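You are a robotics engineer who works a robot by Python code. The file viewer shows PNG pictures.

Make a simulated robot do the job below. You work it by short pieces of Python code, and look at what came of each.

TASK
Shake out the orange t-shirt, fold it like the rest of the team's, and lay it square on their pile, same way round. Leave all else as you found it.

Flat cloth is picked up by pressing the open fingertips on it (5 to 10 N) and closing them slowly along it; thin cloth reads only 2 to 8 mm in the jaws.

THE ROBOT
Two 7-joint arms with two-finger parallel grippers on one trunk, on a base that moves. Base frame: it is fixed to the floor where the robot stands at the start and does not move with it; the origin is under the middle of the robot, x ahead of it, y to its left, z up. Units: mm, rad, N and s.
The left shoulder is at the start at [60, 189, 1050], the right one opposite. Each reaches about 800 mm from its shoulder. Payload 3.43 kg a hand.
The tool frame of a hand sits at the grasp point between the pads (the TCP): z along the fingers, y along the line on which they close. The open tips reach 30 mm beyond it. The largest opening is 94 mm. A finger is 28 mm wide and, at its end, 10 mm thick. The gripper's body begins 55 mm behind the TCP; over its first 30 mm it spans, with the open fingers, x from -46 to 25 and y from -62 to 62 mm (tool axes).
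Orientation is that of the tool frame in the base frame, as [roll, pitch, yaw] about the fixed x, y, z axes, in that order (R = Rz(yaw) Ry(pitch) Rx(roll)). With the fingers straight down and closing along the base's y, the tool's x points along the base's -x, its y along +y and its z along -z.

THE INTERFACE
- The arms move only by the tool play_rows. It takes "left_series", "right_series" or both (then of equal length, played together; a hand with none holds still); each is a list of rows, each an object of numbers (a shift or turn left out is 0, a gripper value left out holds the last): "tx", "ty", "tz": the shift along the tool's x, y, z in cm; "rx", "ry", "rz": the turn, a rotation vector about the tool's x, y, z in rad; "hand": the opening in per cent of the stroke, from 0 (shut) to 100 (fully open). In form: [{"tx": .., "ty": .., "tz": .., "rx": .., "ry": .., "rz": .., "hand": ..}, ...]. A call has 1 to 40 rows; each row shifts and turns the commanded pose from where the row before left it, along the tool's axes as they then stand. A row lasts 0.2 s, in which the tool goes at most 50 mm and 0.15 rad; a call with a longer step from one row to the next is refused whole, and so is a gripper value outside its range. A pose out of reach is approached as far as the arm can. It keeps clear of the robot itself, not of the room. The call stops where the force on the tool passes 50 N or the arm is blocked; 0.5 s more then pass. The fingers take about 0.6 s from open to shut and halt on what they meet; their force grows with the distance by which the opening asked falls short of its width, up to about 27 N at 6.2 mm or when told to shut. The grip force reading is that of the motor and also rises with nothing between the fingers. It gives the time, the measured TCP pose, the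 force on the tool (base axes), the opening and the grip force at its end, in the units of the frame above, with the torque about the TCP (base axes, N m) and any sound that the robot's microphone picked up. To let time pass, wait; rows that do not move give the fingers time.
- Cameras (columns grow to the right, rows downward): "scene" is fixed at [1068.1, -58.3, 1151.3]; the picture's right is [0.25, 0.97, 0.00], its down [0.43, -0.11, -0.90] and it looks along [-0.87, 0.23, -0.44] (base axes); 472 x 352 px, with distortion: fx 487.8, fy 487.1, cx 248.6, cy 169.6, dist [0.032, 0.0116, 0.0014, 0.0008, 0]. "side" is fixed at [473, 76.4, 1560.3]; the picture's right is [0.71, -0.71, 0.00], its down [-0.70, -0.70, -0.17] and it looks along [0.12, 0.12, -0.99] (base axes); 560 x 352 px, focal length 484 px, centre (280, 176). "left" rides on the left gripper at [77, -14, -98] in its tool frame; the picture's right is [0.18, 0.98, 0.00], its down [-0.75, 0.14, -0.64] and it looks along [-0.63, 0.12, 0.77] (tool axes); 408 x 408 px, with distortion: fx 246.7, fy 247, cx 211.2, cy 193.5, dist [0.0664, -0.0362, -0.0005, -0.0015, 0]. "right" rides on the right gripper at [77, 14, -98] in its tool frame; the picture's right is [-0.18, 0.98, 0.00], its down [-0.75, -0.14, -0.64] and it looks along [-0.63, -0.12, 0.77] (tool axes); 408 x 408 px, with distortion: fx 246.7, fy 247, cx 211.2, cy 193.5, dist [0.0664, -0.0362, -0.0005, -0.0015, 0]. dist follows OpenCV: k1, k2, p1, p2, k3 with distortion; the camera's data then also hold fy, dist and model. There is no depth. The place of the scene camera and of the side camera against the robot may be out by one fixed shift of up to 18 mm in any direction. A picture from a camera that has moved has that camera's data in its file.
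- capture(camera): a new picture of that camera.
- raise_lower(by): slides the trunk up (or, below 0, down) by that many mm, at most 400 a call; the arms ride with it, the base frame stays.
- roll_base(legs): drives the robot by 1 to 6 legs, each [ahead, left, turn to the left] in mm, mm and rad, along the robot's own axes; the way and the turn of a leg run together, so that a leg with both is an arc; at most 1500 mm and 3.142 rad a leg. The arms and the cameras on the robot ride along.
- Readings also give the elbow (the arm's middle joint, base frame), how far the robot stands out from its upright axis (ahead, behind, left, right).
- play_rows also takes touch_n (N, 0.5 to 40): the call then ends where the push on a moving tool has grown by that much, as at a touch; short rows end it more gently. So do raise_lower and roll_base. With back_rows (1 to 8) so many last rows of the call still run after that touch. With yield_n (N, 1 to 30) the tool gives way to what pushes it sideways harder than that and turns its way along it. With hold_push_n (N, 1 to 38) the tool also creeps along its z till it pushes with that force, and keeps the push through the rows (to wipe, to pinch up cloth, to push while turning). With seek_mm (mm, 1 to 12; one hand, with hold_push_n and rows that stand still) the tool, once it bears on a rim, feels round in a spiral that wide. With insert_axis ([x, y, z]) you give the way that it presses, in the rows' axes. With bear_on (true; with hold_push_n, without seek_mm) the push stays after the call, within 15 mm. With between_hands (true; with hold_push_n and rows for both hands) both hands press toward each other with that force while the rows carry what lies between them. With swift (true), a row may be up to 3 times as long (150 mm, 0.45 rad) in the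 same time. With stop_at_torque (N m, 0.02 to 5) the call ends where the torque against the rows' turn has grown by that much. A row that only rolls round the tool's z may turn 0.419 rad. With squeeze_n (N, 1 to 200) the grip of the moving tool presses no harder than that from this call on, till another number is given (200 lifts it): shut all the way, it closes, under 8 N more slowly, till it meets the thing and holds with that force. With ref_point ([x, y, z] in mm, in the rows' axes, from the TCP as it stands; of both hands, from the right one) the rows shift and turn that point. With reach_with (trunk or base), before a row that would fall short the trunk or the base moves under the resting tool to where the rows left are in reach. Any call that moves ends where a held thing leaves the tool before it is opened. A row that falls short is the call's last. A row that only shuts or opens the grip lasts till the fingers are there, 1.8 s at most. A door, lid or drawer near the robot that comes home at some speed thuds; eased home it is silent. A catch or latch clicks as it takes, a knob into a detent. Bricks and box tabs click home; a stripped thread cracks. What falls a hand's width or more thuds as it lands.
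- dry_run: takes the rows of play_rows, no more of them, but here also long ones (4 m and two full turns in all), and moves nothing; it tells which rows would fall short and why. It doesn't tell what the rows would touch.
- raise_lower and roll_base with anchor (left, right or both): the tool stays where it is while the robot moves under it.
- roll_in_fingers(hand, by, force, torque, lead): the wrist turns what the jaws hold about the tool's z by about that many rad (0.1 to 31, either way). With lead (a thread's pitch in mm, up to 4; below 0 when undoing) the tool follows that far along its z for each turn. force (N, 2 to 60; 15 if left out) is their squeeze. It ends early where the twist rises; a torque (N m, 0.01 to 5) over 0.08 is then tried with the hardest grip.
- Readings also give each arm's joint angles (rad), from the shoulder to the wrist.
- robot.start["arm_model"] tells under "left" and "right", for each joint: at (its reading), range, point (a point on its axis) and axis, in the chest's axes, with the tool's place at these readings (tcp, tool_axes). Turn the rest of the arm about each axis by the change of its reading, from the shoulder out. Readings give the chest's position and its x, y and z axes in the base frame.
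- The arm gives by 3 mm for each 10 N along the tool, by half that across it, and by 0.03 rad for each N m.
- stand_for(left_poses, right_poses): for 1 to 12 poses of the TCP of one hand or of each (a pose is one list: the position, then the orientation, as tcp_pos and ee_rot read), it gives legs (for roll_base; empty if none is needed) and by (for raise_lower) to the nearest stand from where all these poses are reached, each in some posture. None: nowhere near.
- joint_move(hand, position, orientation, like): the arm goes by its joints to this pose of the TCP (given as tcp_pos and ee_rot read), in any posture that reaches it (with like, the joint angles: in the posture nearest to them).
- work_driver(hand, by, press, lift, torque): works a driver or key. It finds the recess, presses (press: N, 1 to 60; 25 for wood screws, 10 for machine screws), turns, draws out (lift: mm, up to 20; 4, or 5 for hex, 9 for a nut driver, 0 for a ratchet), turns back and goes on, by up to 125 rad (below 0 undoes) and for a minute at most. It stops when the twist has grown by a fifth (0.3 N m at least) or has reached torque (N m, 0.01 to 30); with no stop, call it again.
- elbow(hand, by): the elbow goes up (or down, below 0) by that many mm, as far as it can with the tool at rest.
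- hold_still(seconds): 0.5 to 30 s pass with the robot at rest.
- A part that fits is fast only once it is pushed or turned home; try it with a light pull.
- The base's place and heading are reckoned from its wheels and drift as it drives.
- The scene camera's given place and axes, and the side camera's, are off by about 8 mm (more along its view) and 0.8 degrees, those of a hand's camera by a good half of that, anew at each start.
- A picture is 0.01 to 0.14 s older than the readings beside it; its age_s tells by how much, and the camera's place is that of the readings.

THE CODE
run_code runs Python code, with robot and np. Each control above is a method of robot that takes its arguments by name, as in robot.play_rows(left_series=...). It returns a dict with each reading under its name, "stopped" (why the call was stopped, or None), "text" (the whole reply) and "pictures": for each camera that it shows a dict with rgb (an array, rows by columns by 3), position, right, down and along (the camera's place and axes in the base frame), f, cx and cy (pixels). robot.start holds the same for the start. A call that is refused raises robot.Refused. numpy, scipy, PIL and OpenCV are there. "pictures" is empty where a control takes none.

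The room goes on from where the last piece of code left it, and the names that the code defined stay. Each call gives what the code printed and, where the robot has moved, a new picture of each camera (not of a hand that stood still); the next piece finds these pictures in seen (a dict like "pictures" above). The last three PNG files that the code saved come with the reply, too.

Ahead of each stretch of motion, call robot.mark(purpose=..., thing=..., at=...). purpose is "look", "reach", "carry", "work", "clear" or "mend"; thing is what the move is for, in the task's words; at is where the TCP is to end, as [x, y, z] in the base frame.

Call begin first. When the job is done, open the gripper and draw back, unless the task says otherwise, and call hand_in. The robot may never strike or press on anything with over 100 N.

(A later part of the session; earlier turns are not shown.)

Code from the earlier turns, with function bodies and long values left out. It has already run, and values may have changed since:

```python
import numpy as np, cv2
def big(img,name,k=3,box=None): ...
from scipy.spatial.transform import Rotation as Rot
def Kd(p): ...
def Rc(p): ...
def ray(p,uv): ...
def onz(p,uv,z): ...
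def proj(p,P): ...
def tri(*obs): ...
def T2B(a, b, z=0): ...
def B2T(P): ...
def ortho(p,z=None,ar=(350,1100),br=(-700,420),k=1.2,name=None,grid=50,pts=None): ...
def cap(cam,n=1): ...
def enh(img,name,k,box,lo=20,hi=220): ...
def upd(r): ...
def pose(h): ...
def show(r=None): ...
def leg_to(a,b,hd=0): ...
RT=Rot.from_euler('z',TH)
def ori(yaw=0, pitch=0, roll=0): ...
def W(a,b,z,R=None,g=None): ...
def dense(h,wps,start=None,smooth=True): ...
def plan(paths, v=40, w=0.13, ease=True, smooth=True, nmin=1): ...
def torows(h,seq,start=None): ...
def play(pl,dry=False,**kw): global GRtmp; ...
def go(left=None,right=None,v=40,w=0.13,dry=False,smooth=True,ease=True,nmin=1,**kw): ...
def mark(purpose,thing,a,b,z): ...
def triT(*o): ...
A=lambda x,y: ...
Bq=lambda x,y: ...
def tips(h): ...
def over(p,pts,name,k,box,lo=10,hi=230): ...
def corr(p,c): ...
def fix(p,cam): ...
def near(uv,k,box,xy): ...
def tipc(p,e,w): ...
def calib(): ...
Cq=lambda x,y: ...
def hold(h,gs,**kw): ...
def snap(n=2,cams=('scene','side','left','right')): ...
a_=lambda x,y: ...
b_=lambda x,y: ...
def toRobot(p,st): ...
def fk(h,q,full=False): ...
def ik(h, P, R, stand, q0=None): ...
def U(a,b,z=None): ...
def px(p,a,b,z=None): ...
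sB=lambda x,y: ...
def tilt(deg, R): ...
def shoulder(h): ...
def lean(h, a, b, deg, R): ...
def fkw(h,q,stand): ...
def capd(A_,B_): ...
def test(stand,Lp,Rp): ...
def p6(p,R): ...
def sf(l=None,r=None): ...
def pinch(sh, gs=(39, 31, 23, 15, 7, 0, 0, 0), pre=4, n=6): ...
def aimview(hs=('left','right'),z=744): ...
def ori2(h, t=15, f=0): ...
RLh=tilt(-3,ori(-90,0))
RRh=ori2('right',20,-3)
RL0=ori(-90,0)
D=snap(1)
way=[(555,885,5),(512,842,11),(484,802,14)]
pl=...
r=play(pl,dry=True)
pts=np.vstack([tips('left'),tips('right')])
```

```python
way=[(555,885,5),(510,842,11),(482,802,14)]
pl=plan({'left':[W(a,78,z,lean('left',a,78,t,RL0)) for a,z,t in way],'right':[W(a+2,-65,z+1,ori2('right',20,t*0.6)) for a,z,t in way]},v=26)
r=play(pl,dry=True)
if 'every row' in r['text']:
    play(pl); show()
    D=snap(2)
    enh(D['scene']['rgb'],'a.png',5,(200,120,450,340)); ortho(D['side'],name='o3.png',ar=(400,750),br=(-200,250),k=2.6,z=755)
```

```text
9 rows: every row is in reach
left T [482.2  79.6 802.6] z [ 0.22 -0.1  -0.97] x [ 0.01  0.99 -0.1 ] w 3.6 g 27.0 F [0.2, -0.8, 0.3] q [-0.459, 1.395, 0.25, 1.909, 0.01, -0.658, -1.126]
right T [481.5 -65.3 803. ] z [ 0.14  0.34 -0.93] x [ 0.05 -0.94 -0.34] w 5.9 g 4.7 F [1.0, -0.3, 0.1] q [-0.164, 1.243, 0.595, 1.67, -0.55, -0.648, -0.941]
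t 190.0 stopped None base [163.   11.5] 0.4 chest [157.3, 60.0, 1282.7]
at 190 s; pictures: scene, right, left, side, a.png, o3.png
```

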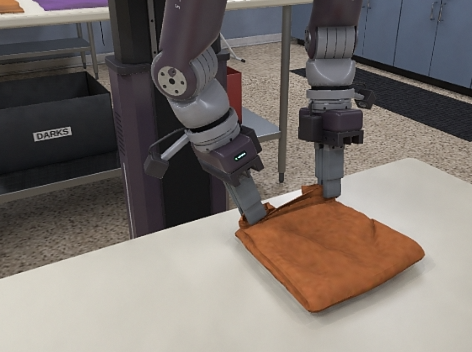

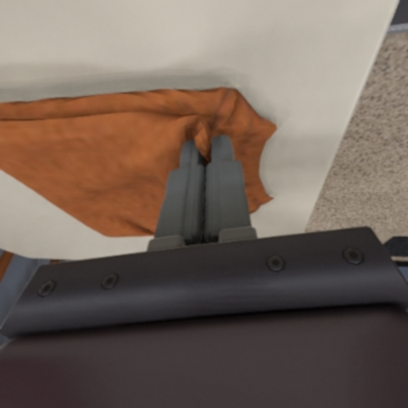

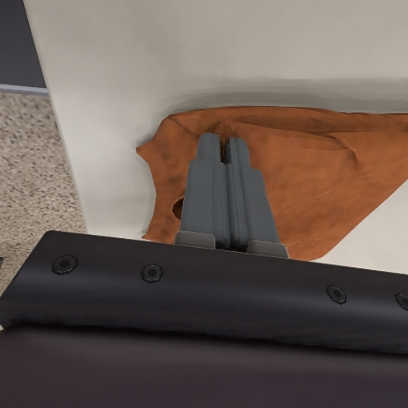

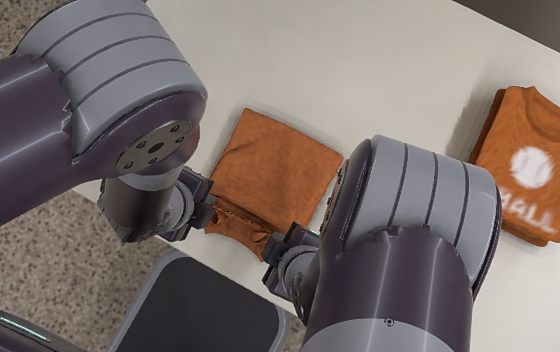

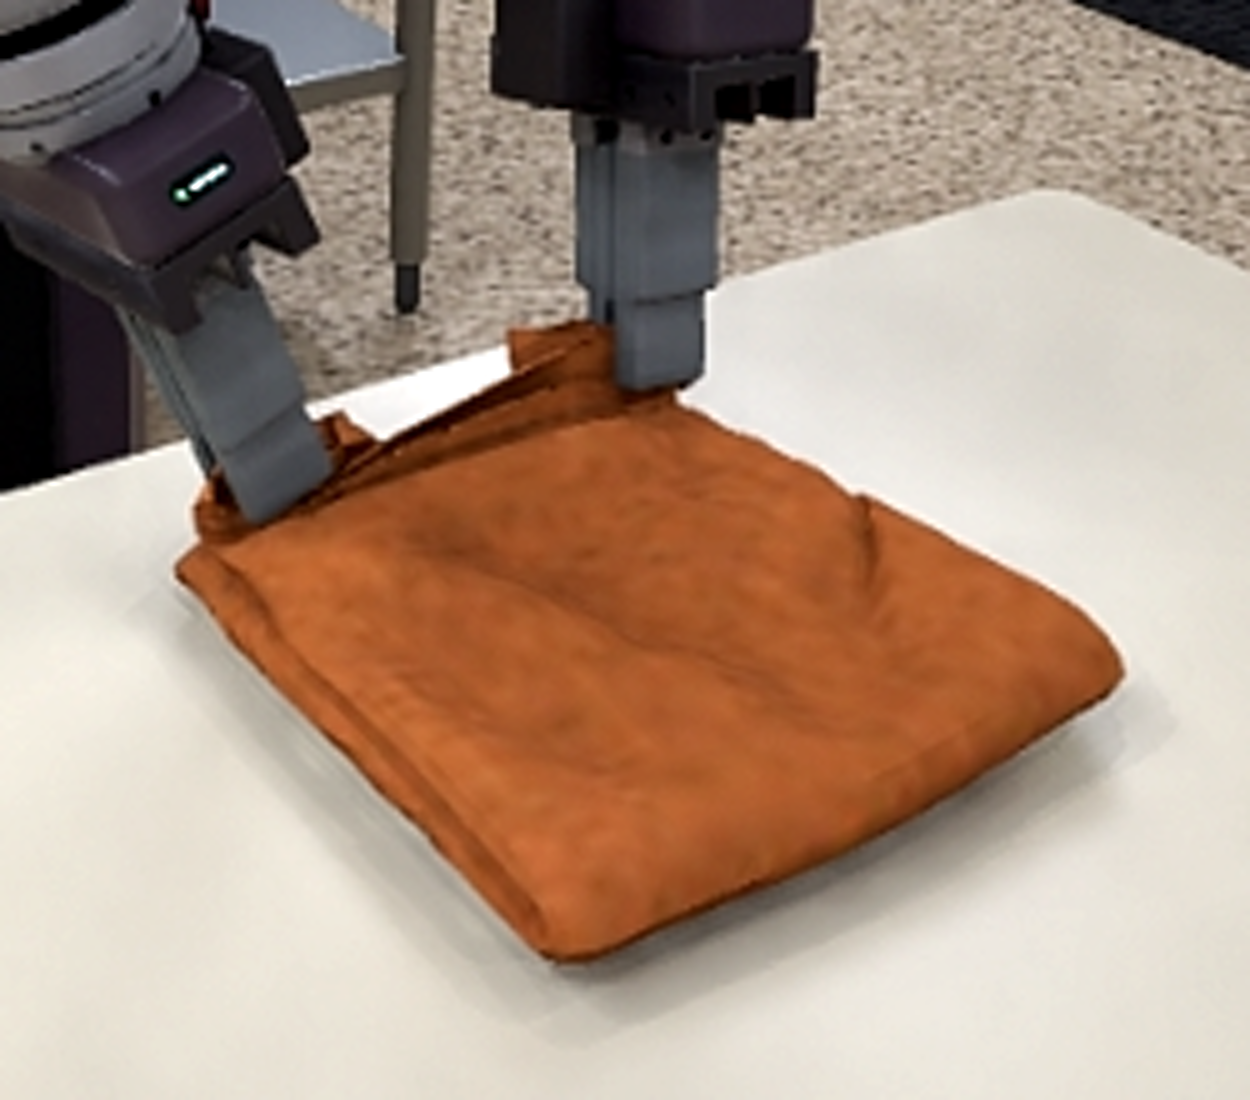

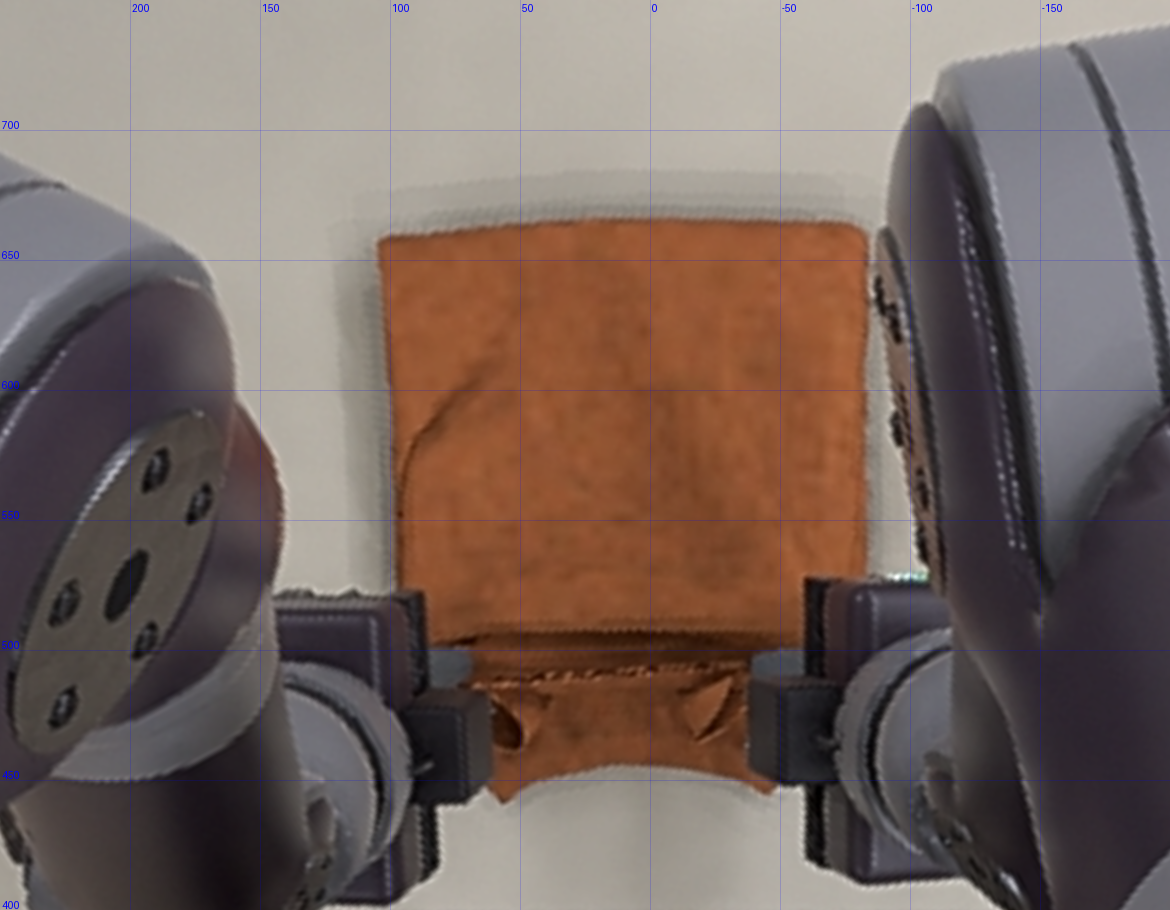

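```python
RLp=lean('left',470,77,14,RL0); RRp=ori2('right',20,12)
go(left=[W(474,78,800,RLp)],right=[W(473,-66,801,RRp)],v=10)
go(left=[W(468,78,803,RLp,28),W(461,78,808,RLp,56),W(461,78,808,RLp,56)],right=[W(467,-66,804,RRp,28),W(461,-66,809,RRp,56),W(461,-66,809,RRp,56)],v=10,nmin=5); show()
D=snap(2)
aimview(); ortho(D['side'],name='o3.png',ar=(400,700),br=(-150,170),k=3.4,z=755,grid=25)
```

```text
left T [460.5  77.4 808.2] z [ 0.21 -0.11 -0.97] x [ 0.01  0.99 -0.11] w 52.4 g 0.0 F [0.1, -0.3, -0.1] q [-0.496, 1.379, 0.286, 1.957, 0.005, -0.724, -1.086]
right T [462.9 -63.7 809.3] z [ 0.2   0.34 -0.92] x [ 0.07 -0.94 -0.33] w 52.2 g 0.1 F [0.0, 0.2, -0.1] q [-0.206, 1.211, 0.681, 1.712, -0.422, -0.791, -1.042]
t 192.3 stopped None base [163.1  11.4] 0.4 chest [157.2, 59.9, 1282.7]
at 192 s; pictures: scene, right, left, side, left.png, right.png, o3.png
```

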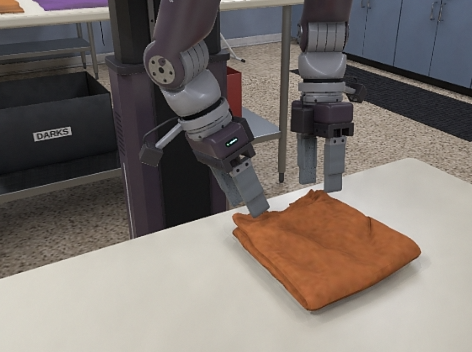

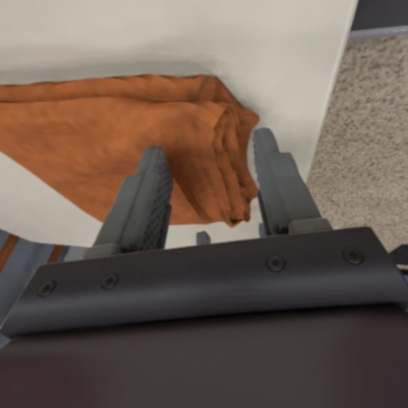

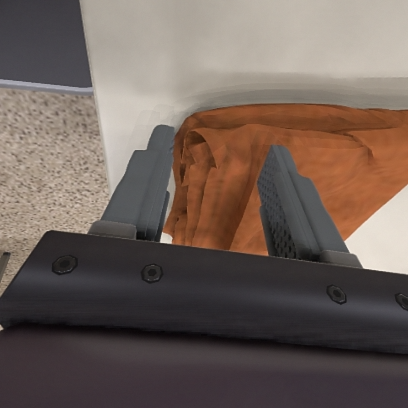

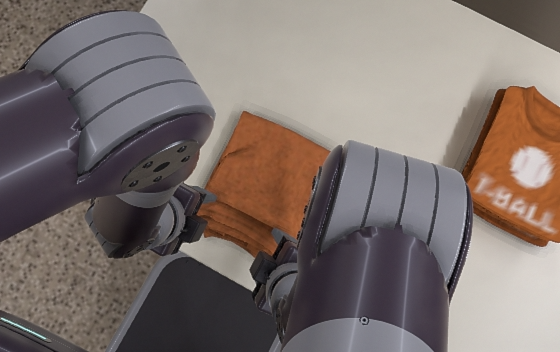

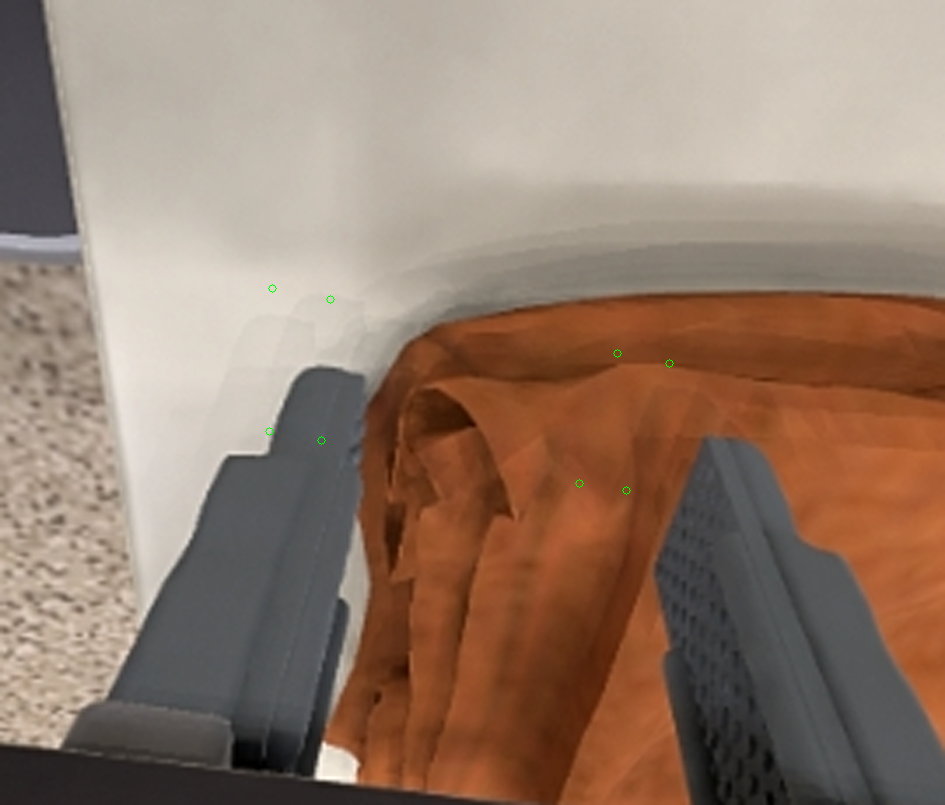

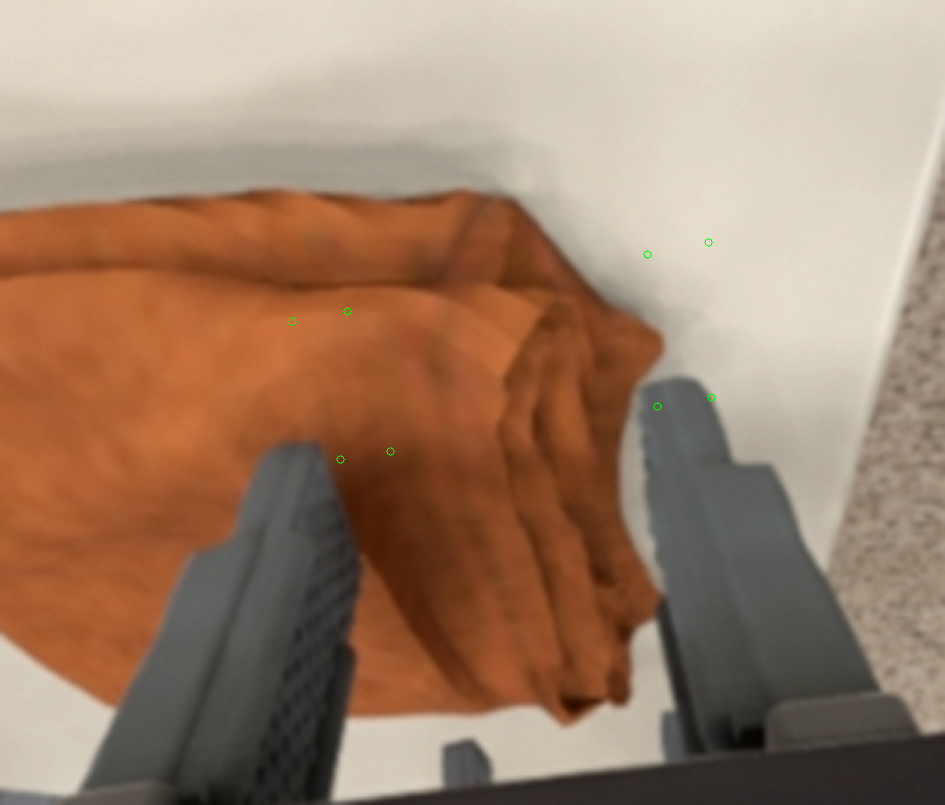

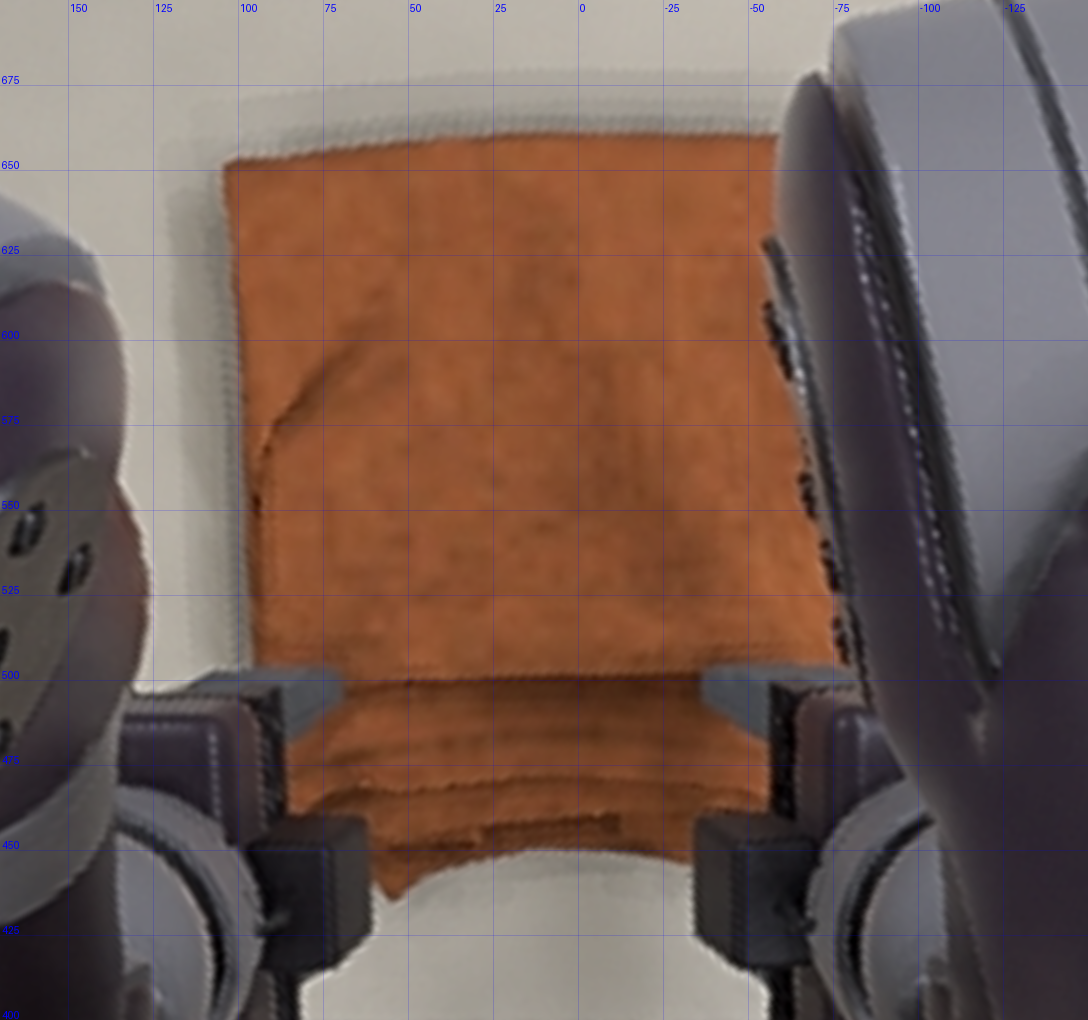

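```python
mark('reach','folded t-shirt (collar end)',456,10,778)
RLp=lean('left',456,75,13,RL0); RRp=ori2('right',13,11.5)
pl=plan({'left':[W(456,76,800,RLp,66),W(455,75,785,RLp,66)],'right':[W(456,-58,801,RRp,66),W(455,-56,786,RRp,66)]},v=10)
r=play(pl,dry=True)
if 'every row' in r['text']:
    play(pl); show()
    r=hold(['left','right'],[None]*4,hold_push_n=7); show()
    D=snap(1,('left','right'))
    enh(D['left']['rgb'],'a.png',4,(110,40,340,240)); enh(D['right']['rgb'],'b.png',4,(100,40,330,240))
```

```text
5 rows: every row is in reach
left T [455.4  76.2 784.5] z [ 0.2  -0.11 -0.97] x [ 0.01  0.99 -0.11] w 62.3 g 0.1 F [-0.2, 0.3, 0.3] q [-0.506, 1.449, 0.284, 1.883, -0.003, -0.705, -1.065]
right T [454.2 -55.6 785.4] z [ 0.2   0.23 -0.95] x [ 0.05 -0.97 -0.22] w 62.3 g 0.0 F [0.1, -0.1, -1.0] q [-0.367, 1.265, 0.677, 1.648, -0.209, -0.731, -1.044]
t 194.2 stopped None base [163.   11.5] 0.4 chest [157.0, 60.0, 1282.7]
left T [456.4  75.7 778.1] z [ 0.2  -0.11 -0.97] x [ 0.01  0.99 -0.11] w 62.4 g 0.3 F [-1.6, 0.3, 3.3] q [-0.506, 1.47, 0.281, 1.857, -0.005, -0.695, -1.065]
right T [455.9 -53.8 779.7] z [ 0.19  0.23 -0.96] x [ 0.04 -0.97 -0.22] w 62.3 g 0.0 F [0.7, -0.1, 3.2] q [-0.372, 1.285, 0.67, 1.627, -0.211, -0.719, -1.037]
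t 195.4 stopped None base [163.   11.5] 0.4 chest [156.4, 60.7, 1282.3]
at 195 s; pictures: scene, right, left, side, a.png, b.png
```

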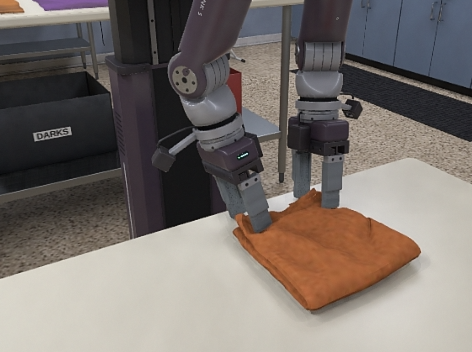

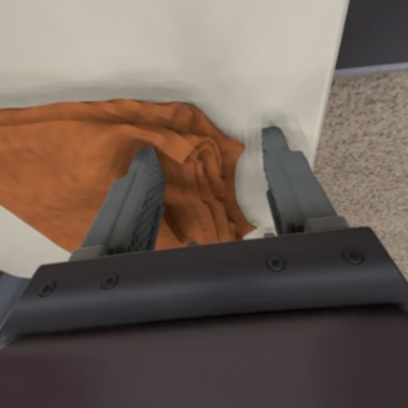

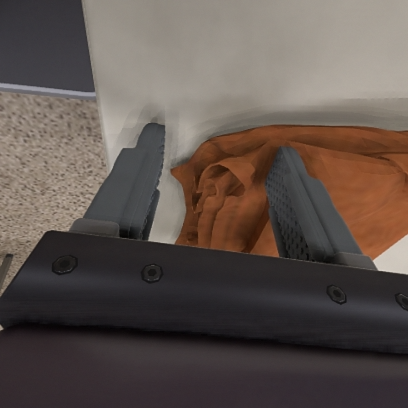

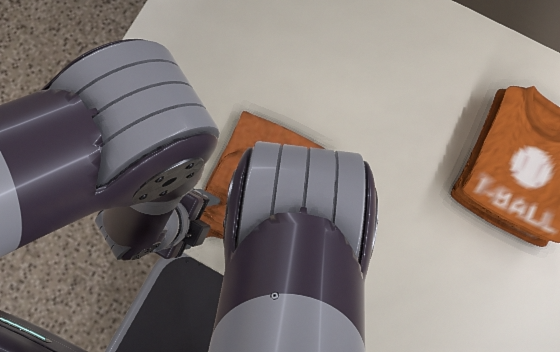

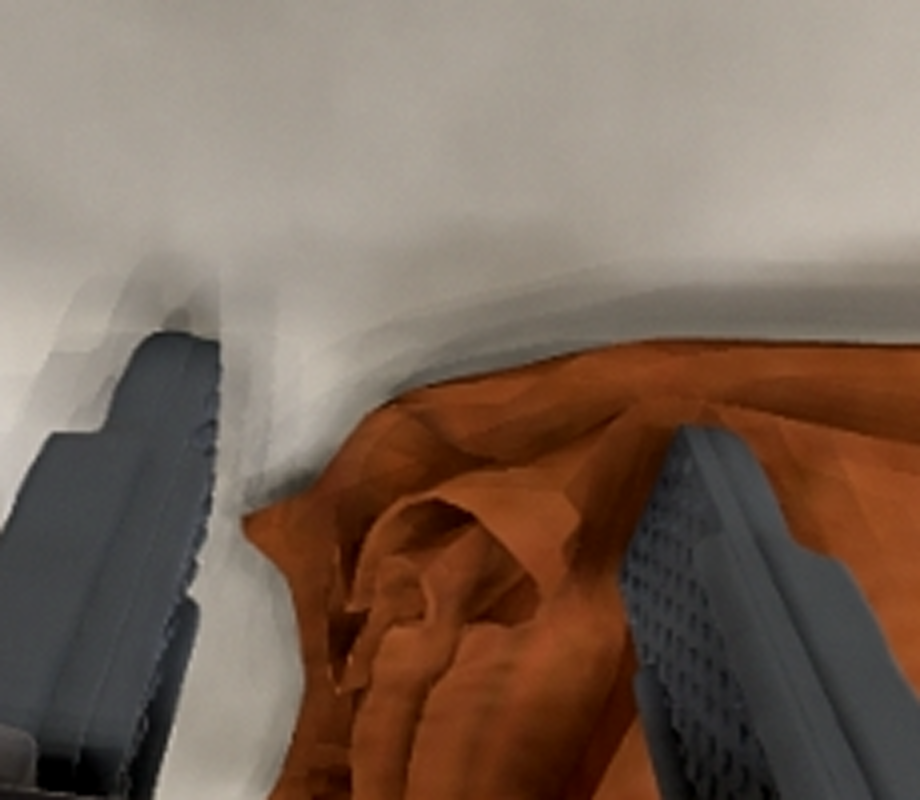

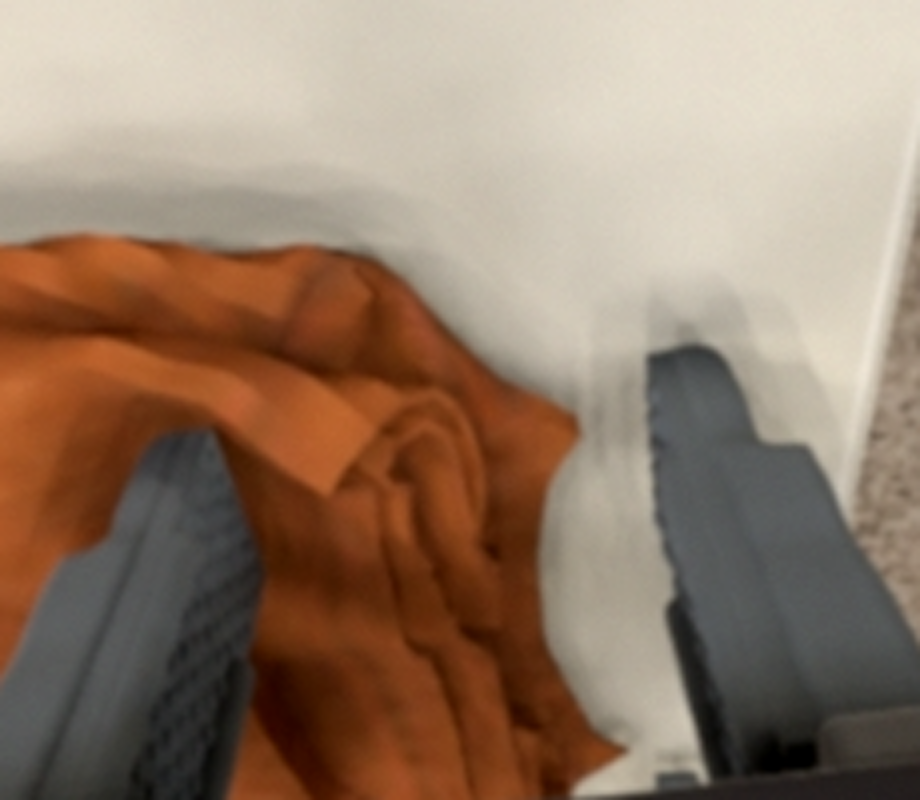

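```python
seq={}
for h,sg in(('left',1),('right',-1)):
    p,R=pose(h); Fp=p+R.apply([0,sg*31.1,30])+[0,0,-1.0]; out=[]
    for g,df,back in((58,1.7,0),(50,4,0),(42,6.5,0.5),(34,7,1.5),(26,7,2.5),(18,7,3.5),(10,7,4),(0,7,4),(0,7,4),(0,7,4)):
        Q=lean('left',456,75,13+df*1.1,RL0) if h=='left' else ori2('right',13,11.5+df)
        w=max(g*0.94,10)
        out.append((Fp+T2B(-back,0,0)-Q.apply([0,sg*w/2,30]),Q,g))
    seq[h]=out
r=play(seq,dry=True)
if 'every row' in r['text']:
    play(seq); show()
    D=snap(1,('left','right','scene'))
    enh(D['left']['rgb'],'a.png',4,(110,40,340,240)); enh(D['right']['rgb'],'b.png',4,(100,40,330,240)); enh(D['scene']['rgb'],'c.png',5,(200,140,440,330))
```

```text
10 rows: every row is in reach
left T [473.9  78.2 780.4] z [ 0.31 -0.17 -0.94] x [ 0.03  0.99 -0.17] w 4.7 g 20.7 F [0.3, -0.3, 0.7] q [-0.457, 1.482, 0.314, 1.845, -0.023, -0.862, -1.101]
right T [474.9 -54.1 781.5] z [ 0.31  0.23 -0.92] x [ 0.08 -0.97 -0.21] w 7.5 g 4.8 F [-1.9, -0.4, 1.1] q [-0.38, 1.288, 0.702, 1.602, -0.122, -0.84, -1.124]
t 202.6 stopped None base [163.   11.5] 0.4 chest [156.8, 61.0, 1282.1]
at 203 s; pictures: scene, right, left, side, a.png, b.png, c.png
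```

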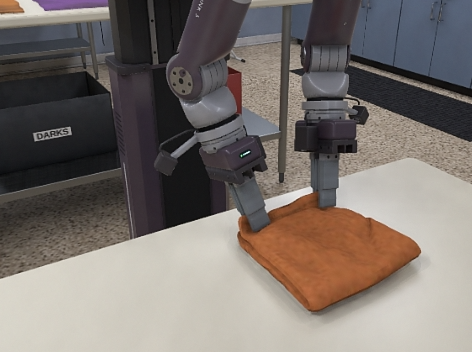

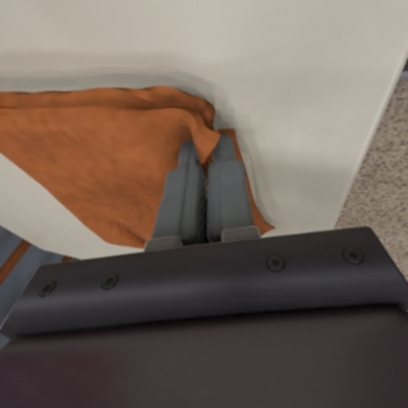

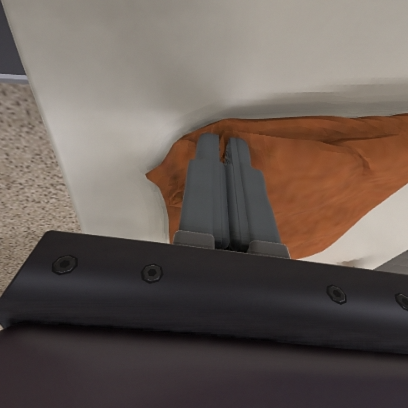

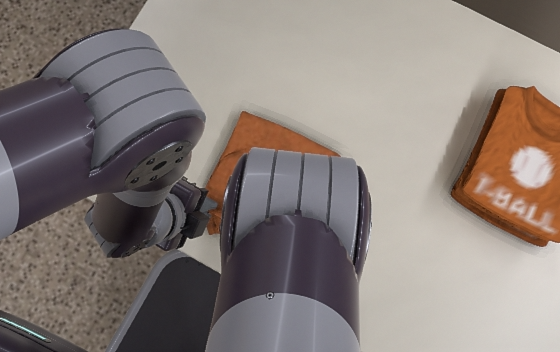

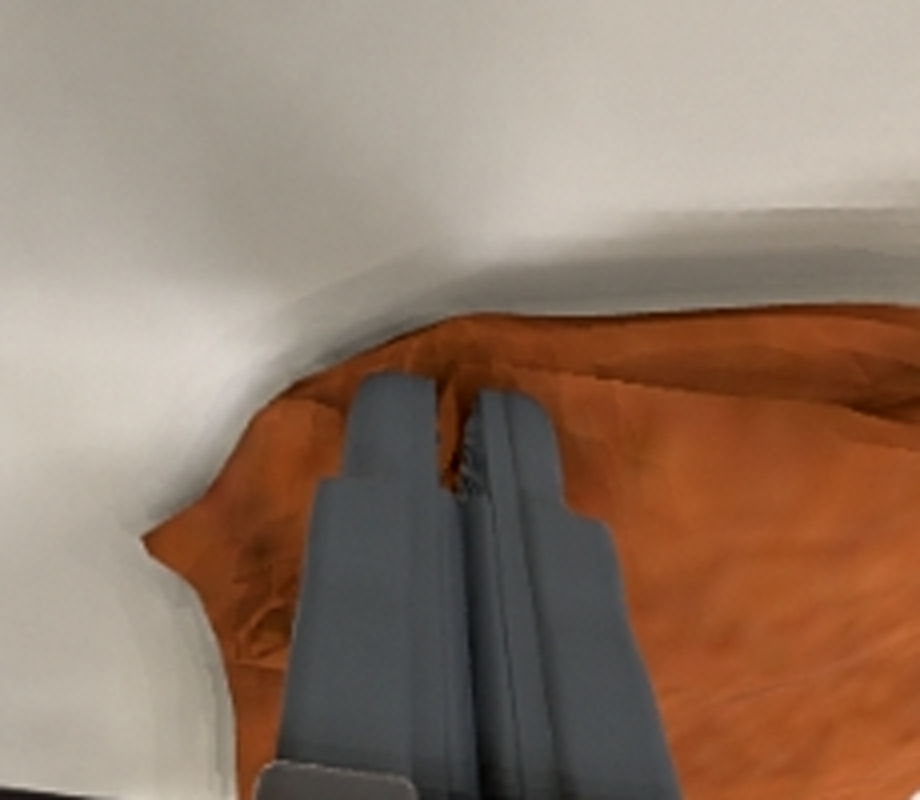

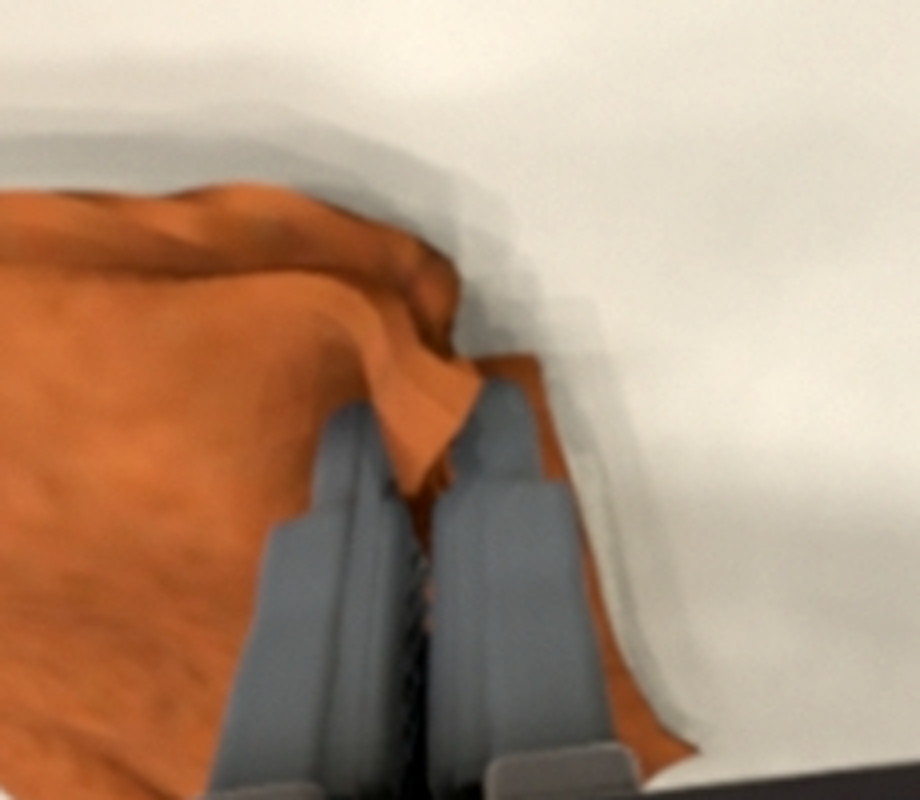

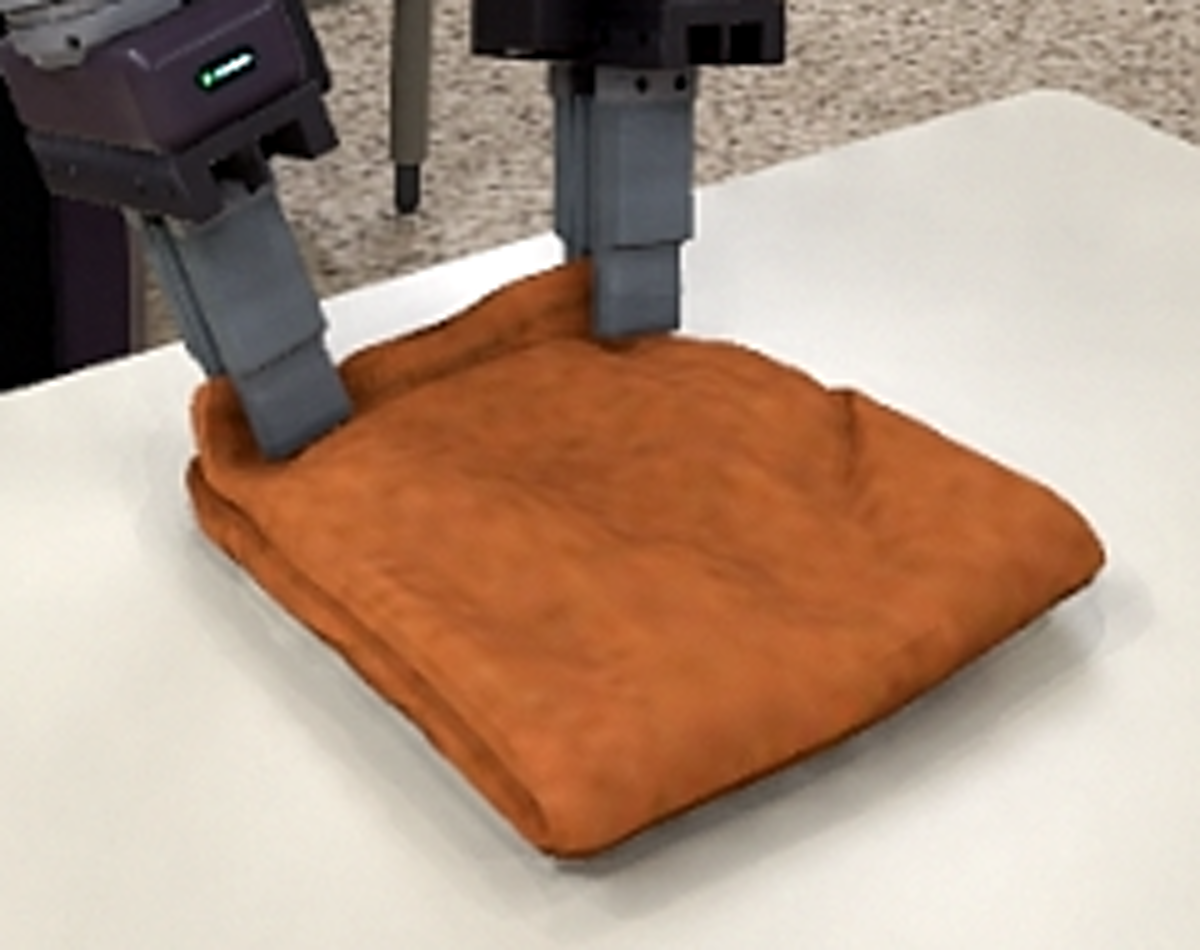

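```python
def oedge(h,f,gam):
    sg=-1 if h=='left' else 1
    return RT*Rot.from_euler('z',sg*gam,degrees=True)*RT.inv()*tilt(f,ori(sg*90,0))
def byfar(h,a,b,z,Q,g):
    sg=1 if h=='left' else -1; w=max(g*0.94,10)
    return (T2B(a,b,z)-Q.apply([0,sg*w/2,30]),Q,g)
# reach test in the present stand (same relative geometry as after the slide)
pl=plan({h:[byfar(h,475,b,772,oedge(h,30,22),68),byfar(h,486,b,753,oedge(h,40,22),68),byfar(h,486,b,753,oedge(h,40,22),0)] for h,b in(('left',70),('right',-52))},v=15)
r=play(pl,dry=True)
mark('mend','folded t-shirt (slide to the table edge)',390,10,781)
r=upd(robot.roll_base(legs=[[-35,0,0]])); show()
D=snap(1)
ortho(D['left'],name='o1.png',ar=(360,680),br=(-100,150),k=3,z=748,grid=25); ortho(D['right'],name='o2.png',ar=(360,680),br=(-130,120),k=3,z=748,grid=25)
```

```text
10 rows: every row is in reach
left T [438.6  77.8 781.4] z [ 0.31 -0.17 -0.93] x [ 0.03  0.99 -0.17] w 4.7 g 20.2 F [0.4, 0.0, -0.6] q [-0.459, 1.482, 0.316, 1.845, -0.021, -0.862, -1.101]
right T [437.3 -52.7 782. ] z [ 0.31  0.23 -0.92] x [ 0.08 -0.97 -0.21] w 7.3 g 5.4 F [0.2, 0.3, 0.8] q [-0.38, 1.288, 0.702, 1.602, -0.122, -0.841, -1.124]
t 204.0 stopped None base [130.   13.2] 0.3 chest [120.5, 48.8, 1280.9]
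at 204 s; pictures: scene, right, left, side, o1.png, o2.png
```

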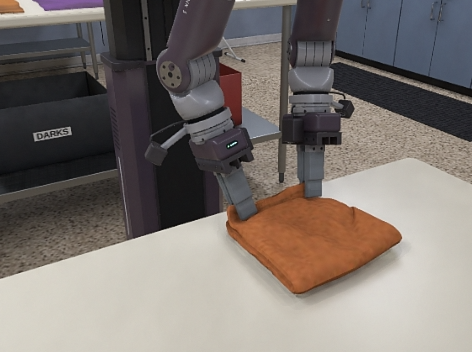

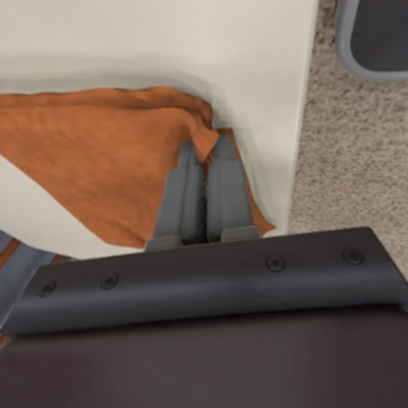

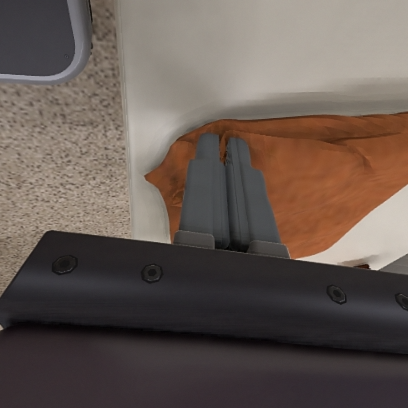

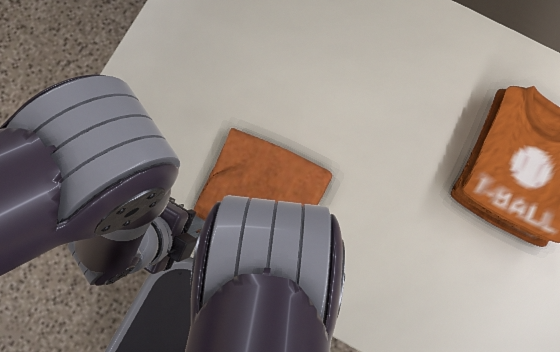

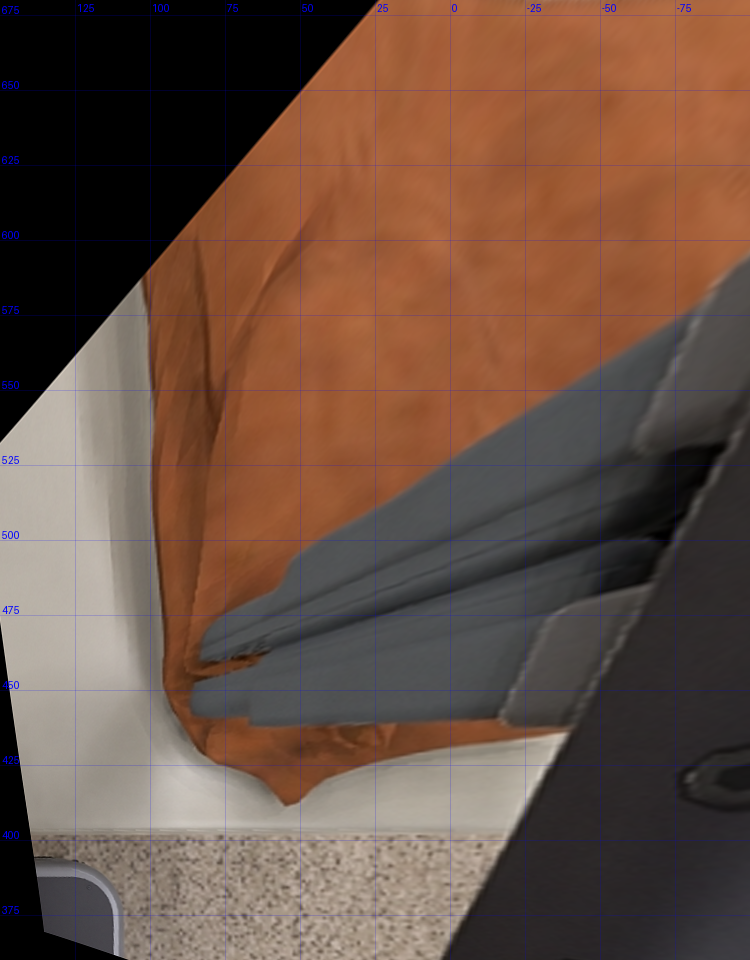

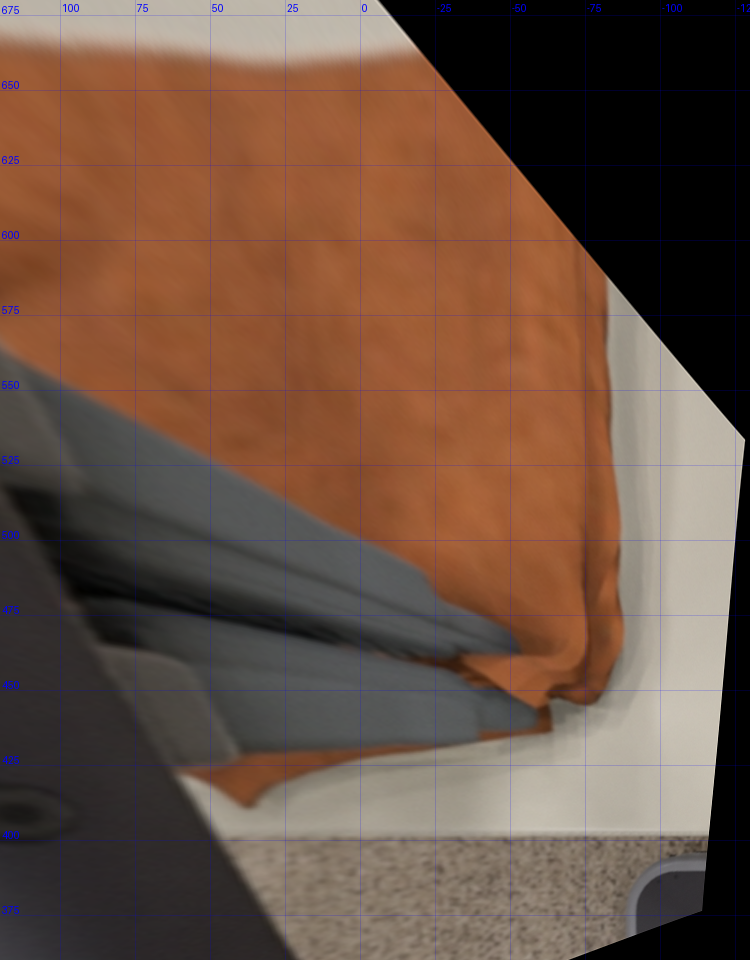

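```python
r=upd(robot.roll_base(legs=[[-50,0,0]])); show()
BH=(('left',70),('right',-52))
P={}
for h,b in BH:
    p,R=pose(h); sg=1 if h=='left' else -1
    F=B2T(p+R.apply([0,sg*3,30])); print(h,F.round(1))
    P[h]=[byfar(h,F[0],F[1],F[2]+6,R,26),byfar(h,F[0]-3,b,775,oedge(h,22,22),62),byfar(h,388,b,778,oedge(h,32,22),68)]
pl=plan(P,v=12,w=0.07,nmin=6)
r=play(pl,dry=True)
if 'every row' in r['text']:
    play(pl); show()
    D=snap(2)
    enh(D['left']['rgb'],'a.png',3.5,(80,20,380,250)); enh(D['right']['rgb'],'b.png',3.5,(50,20,350,250)); enh(D['scene']['rgb'],'c.png',5,(170,130,410,320))
```

```text
left T [387.7  75.7 779.5] z [ 0.31 -0.17 -0.94] x [ 0.03  0.99 -0.17] w 4.7 g 20.3 F [0.7, -0.9, 0.7] q [-0.457, 1.482, 0.314, 1.843, -0.023, -0.859, -1.101]
right T [387.1 -55.7 781.4] z [ 0.31  0.23 -0.92] x [ 0.07 -0.97 -0.21] w 7.2 g 4.8 F [-0.4, 0.1, 0.4] q [-0.379, 1.288, 0.702, 1.6, -0.124, -0.838, -1.124]
t 205.7 stopped None base [77.2 15.9] 0.0 chest [73.6, 33.7, 1281.4]
left [399.8  70.7 752.4]
right [399.3 -48.9 754.7]
11 rows: every row is in reach
STOP stopped in row 6 (left hand): the arm was blocked (forearm on the other arm); the commanded pose is now the measured one
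left ends 22.3 mm from aim
right ends 20.8 mm from aim
left T [369.9  82.6 790.1] z [ 0.32 -0.15 -0.93] x [ 0.19  0.98 -0.09] w 49.7 g 0.1 F [0.4, -0.5, 0.0] q [-0.496, 1.457, 0.36, 1.895, 0.026, -0.937, -1.276]
right T [367.7 -61.5 789.4] z [ 0.32  0.18 -0.93] x [ 0.22 -0.97 -0.11] w 48.9 g 0.0 F [0.8, -0.1, -0.2] q [-0.436, 1.255, 0.747, 1.649, -0.033, -0.894, -1.304]
t 208.4 stopped stopped in row 6 (left hand): the arm was blocked (forearm on the other arm); the commanded pose is now the measured one base [77.3 15.9] 0.0 chest [74.1, 33.9, 1281.4]
at 208 s; hardest press of base, trunk or arm so far: 50 N; pictures: scene, right, left, side, a.png, b.png, c.png
```

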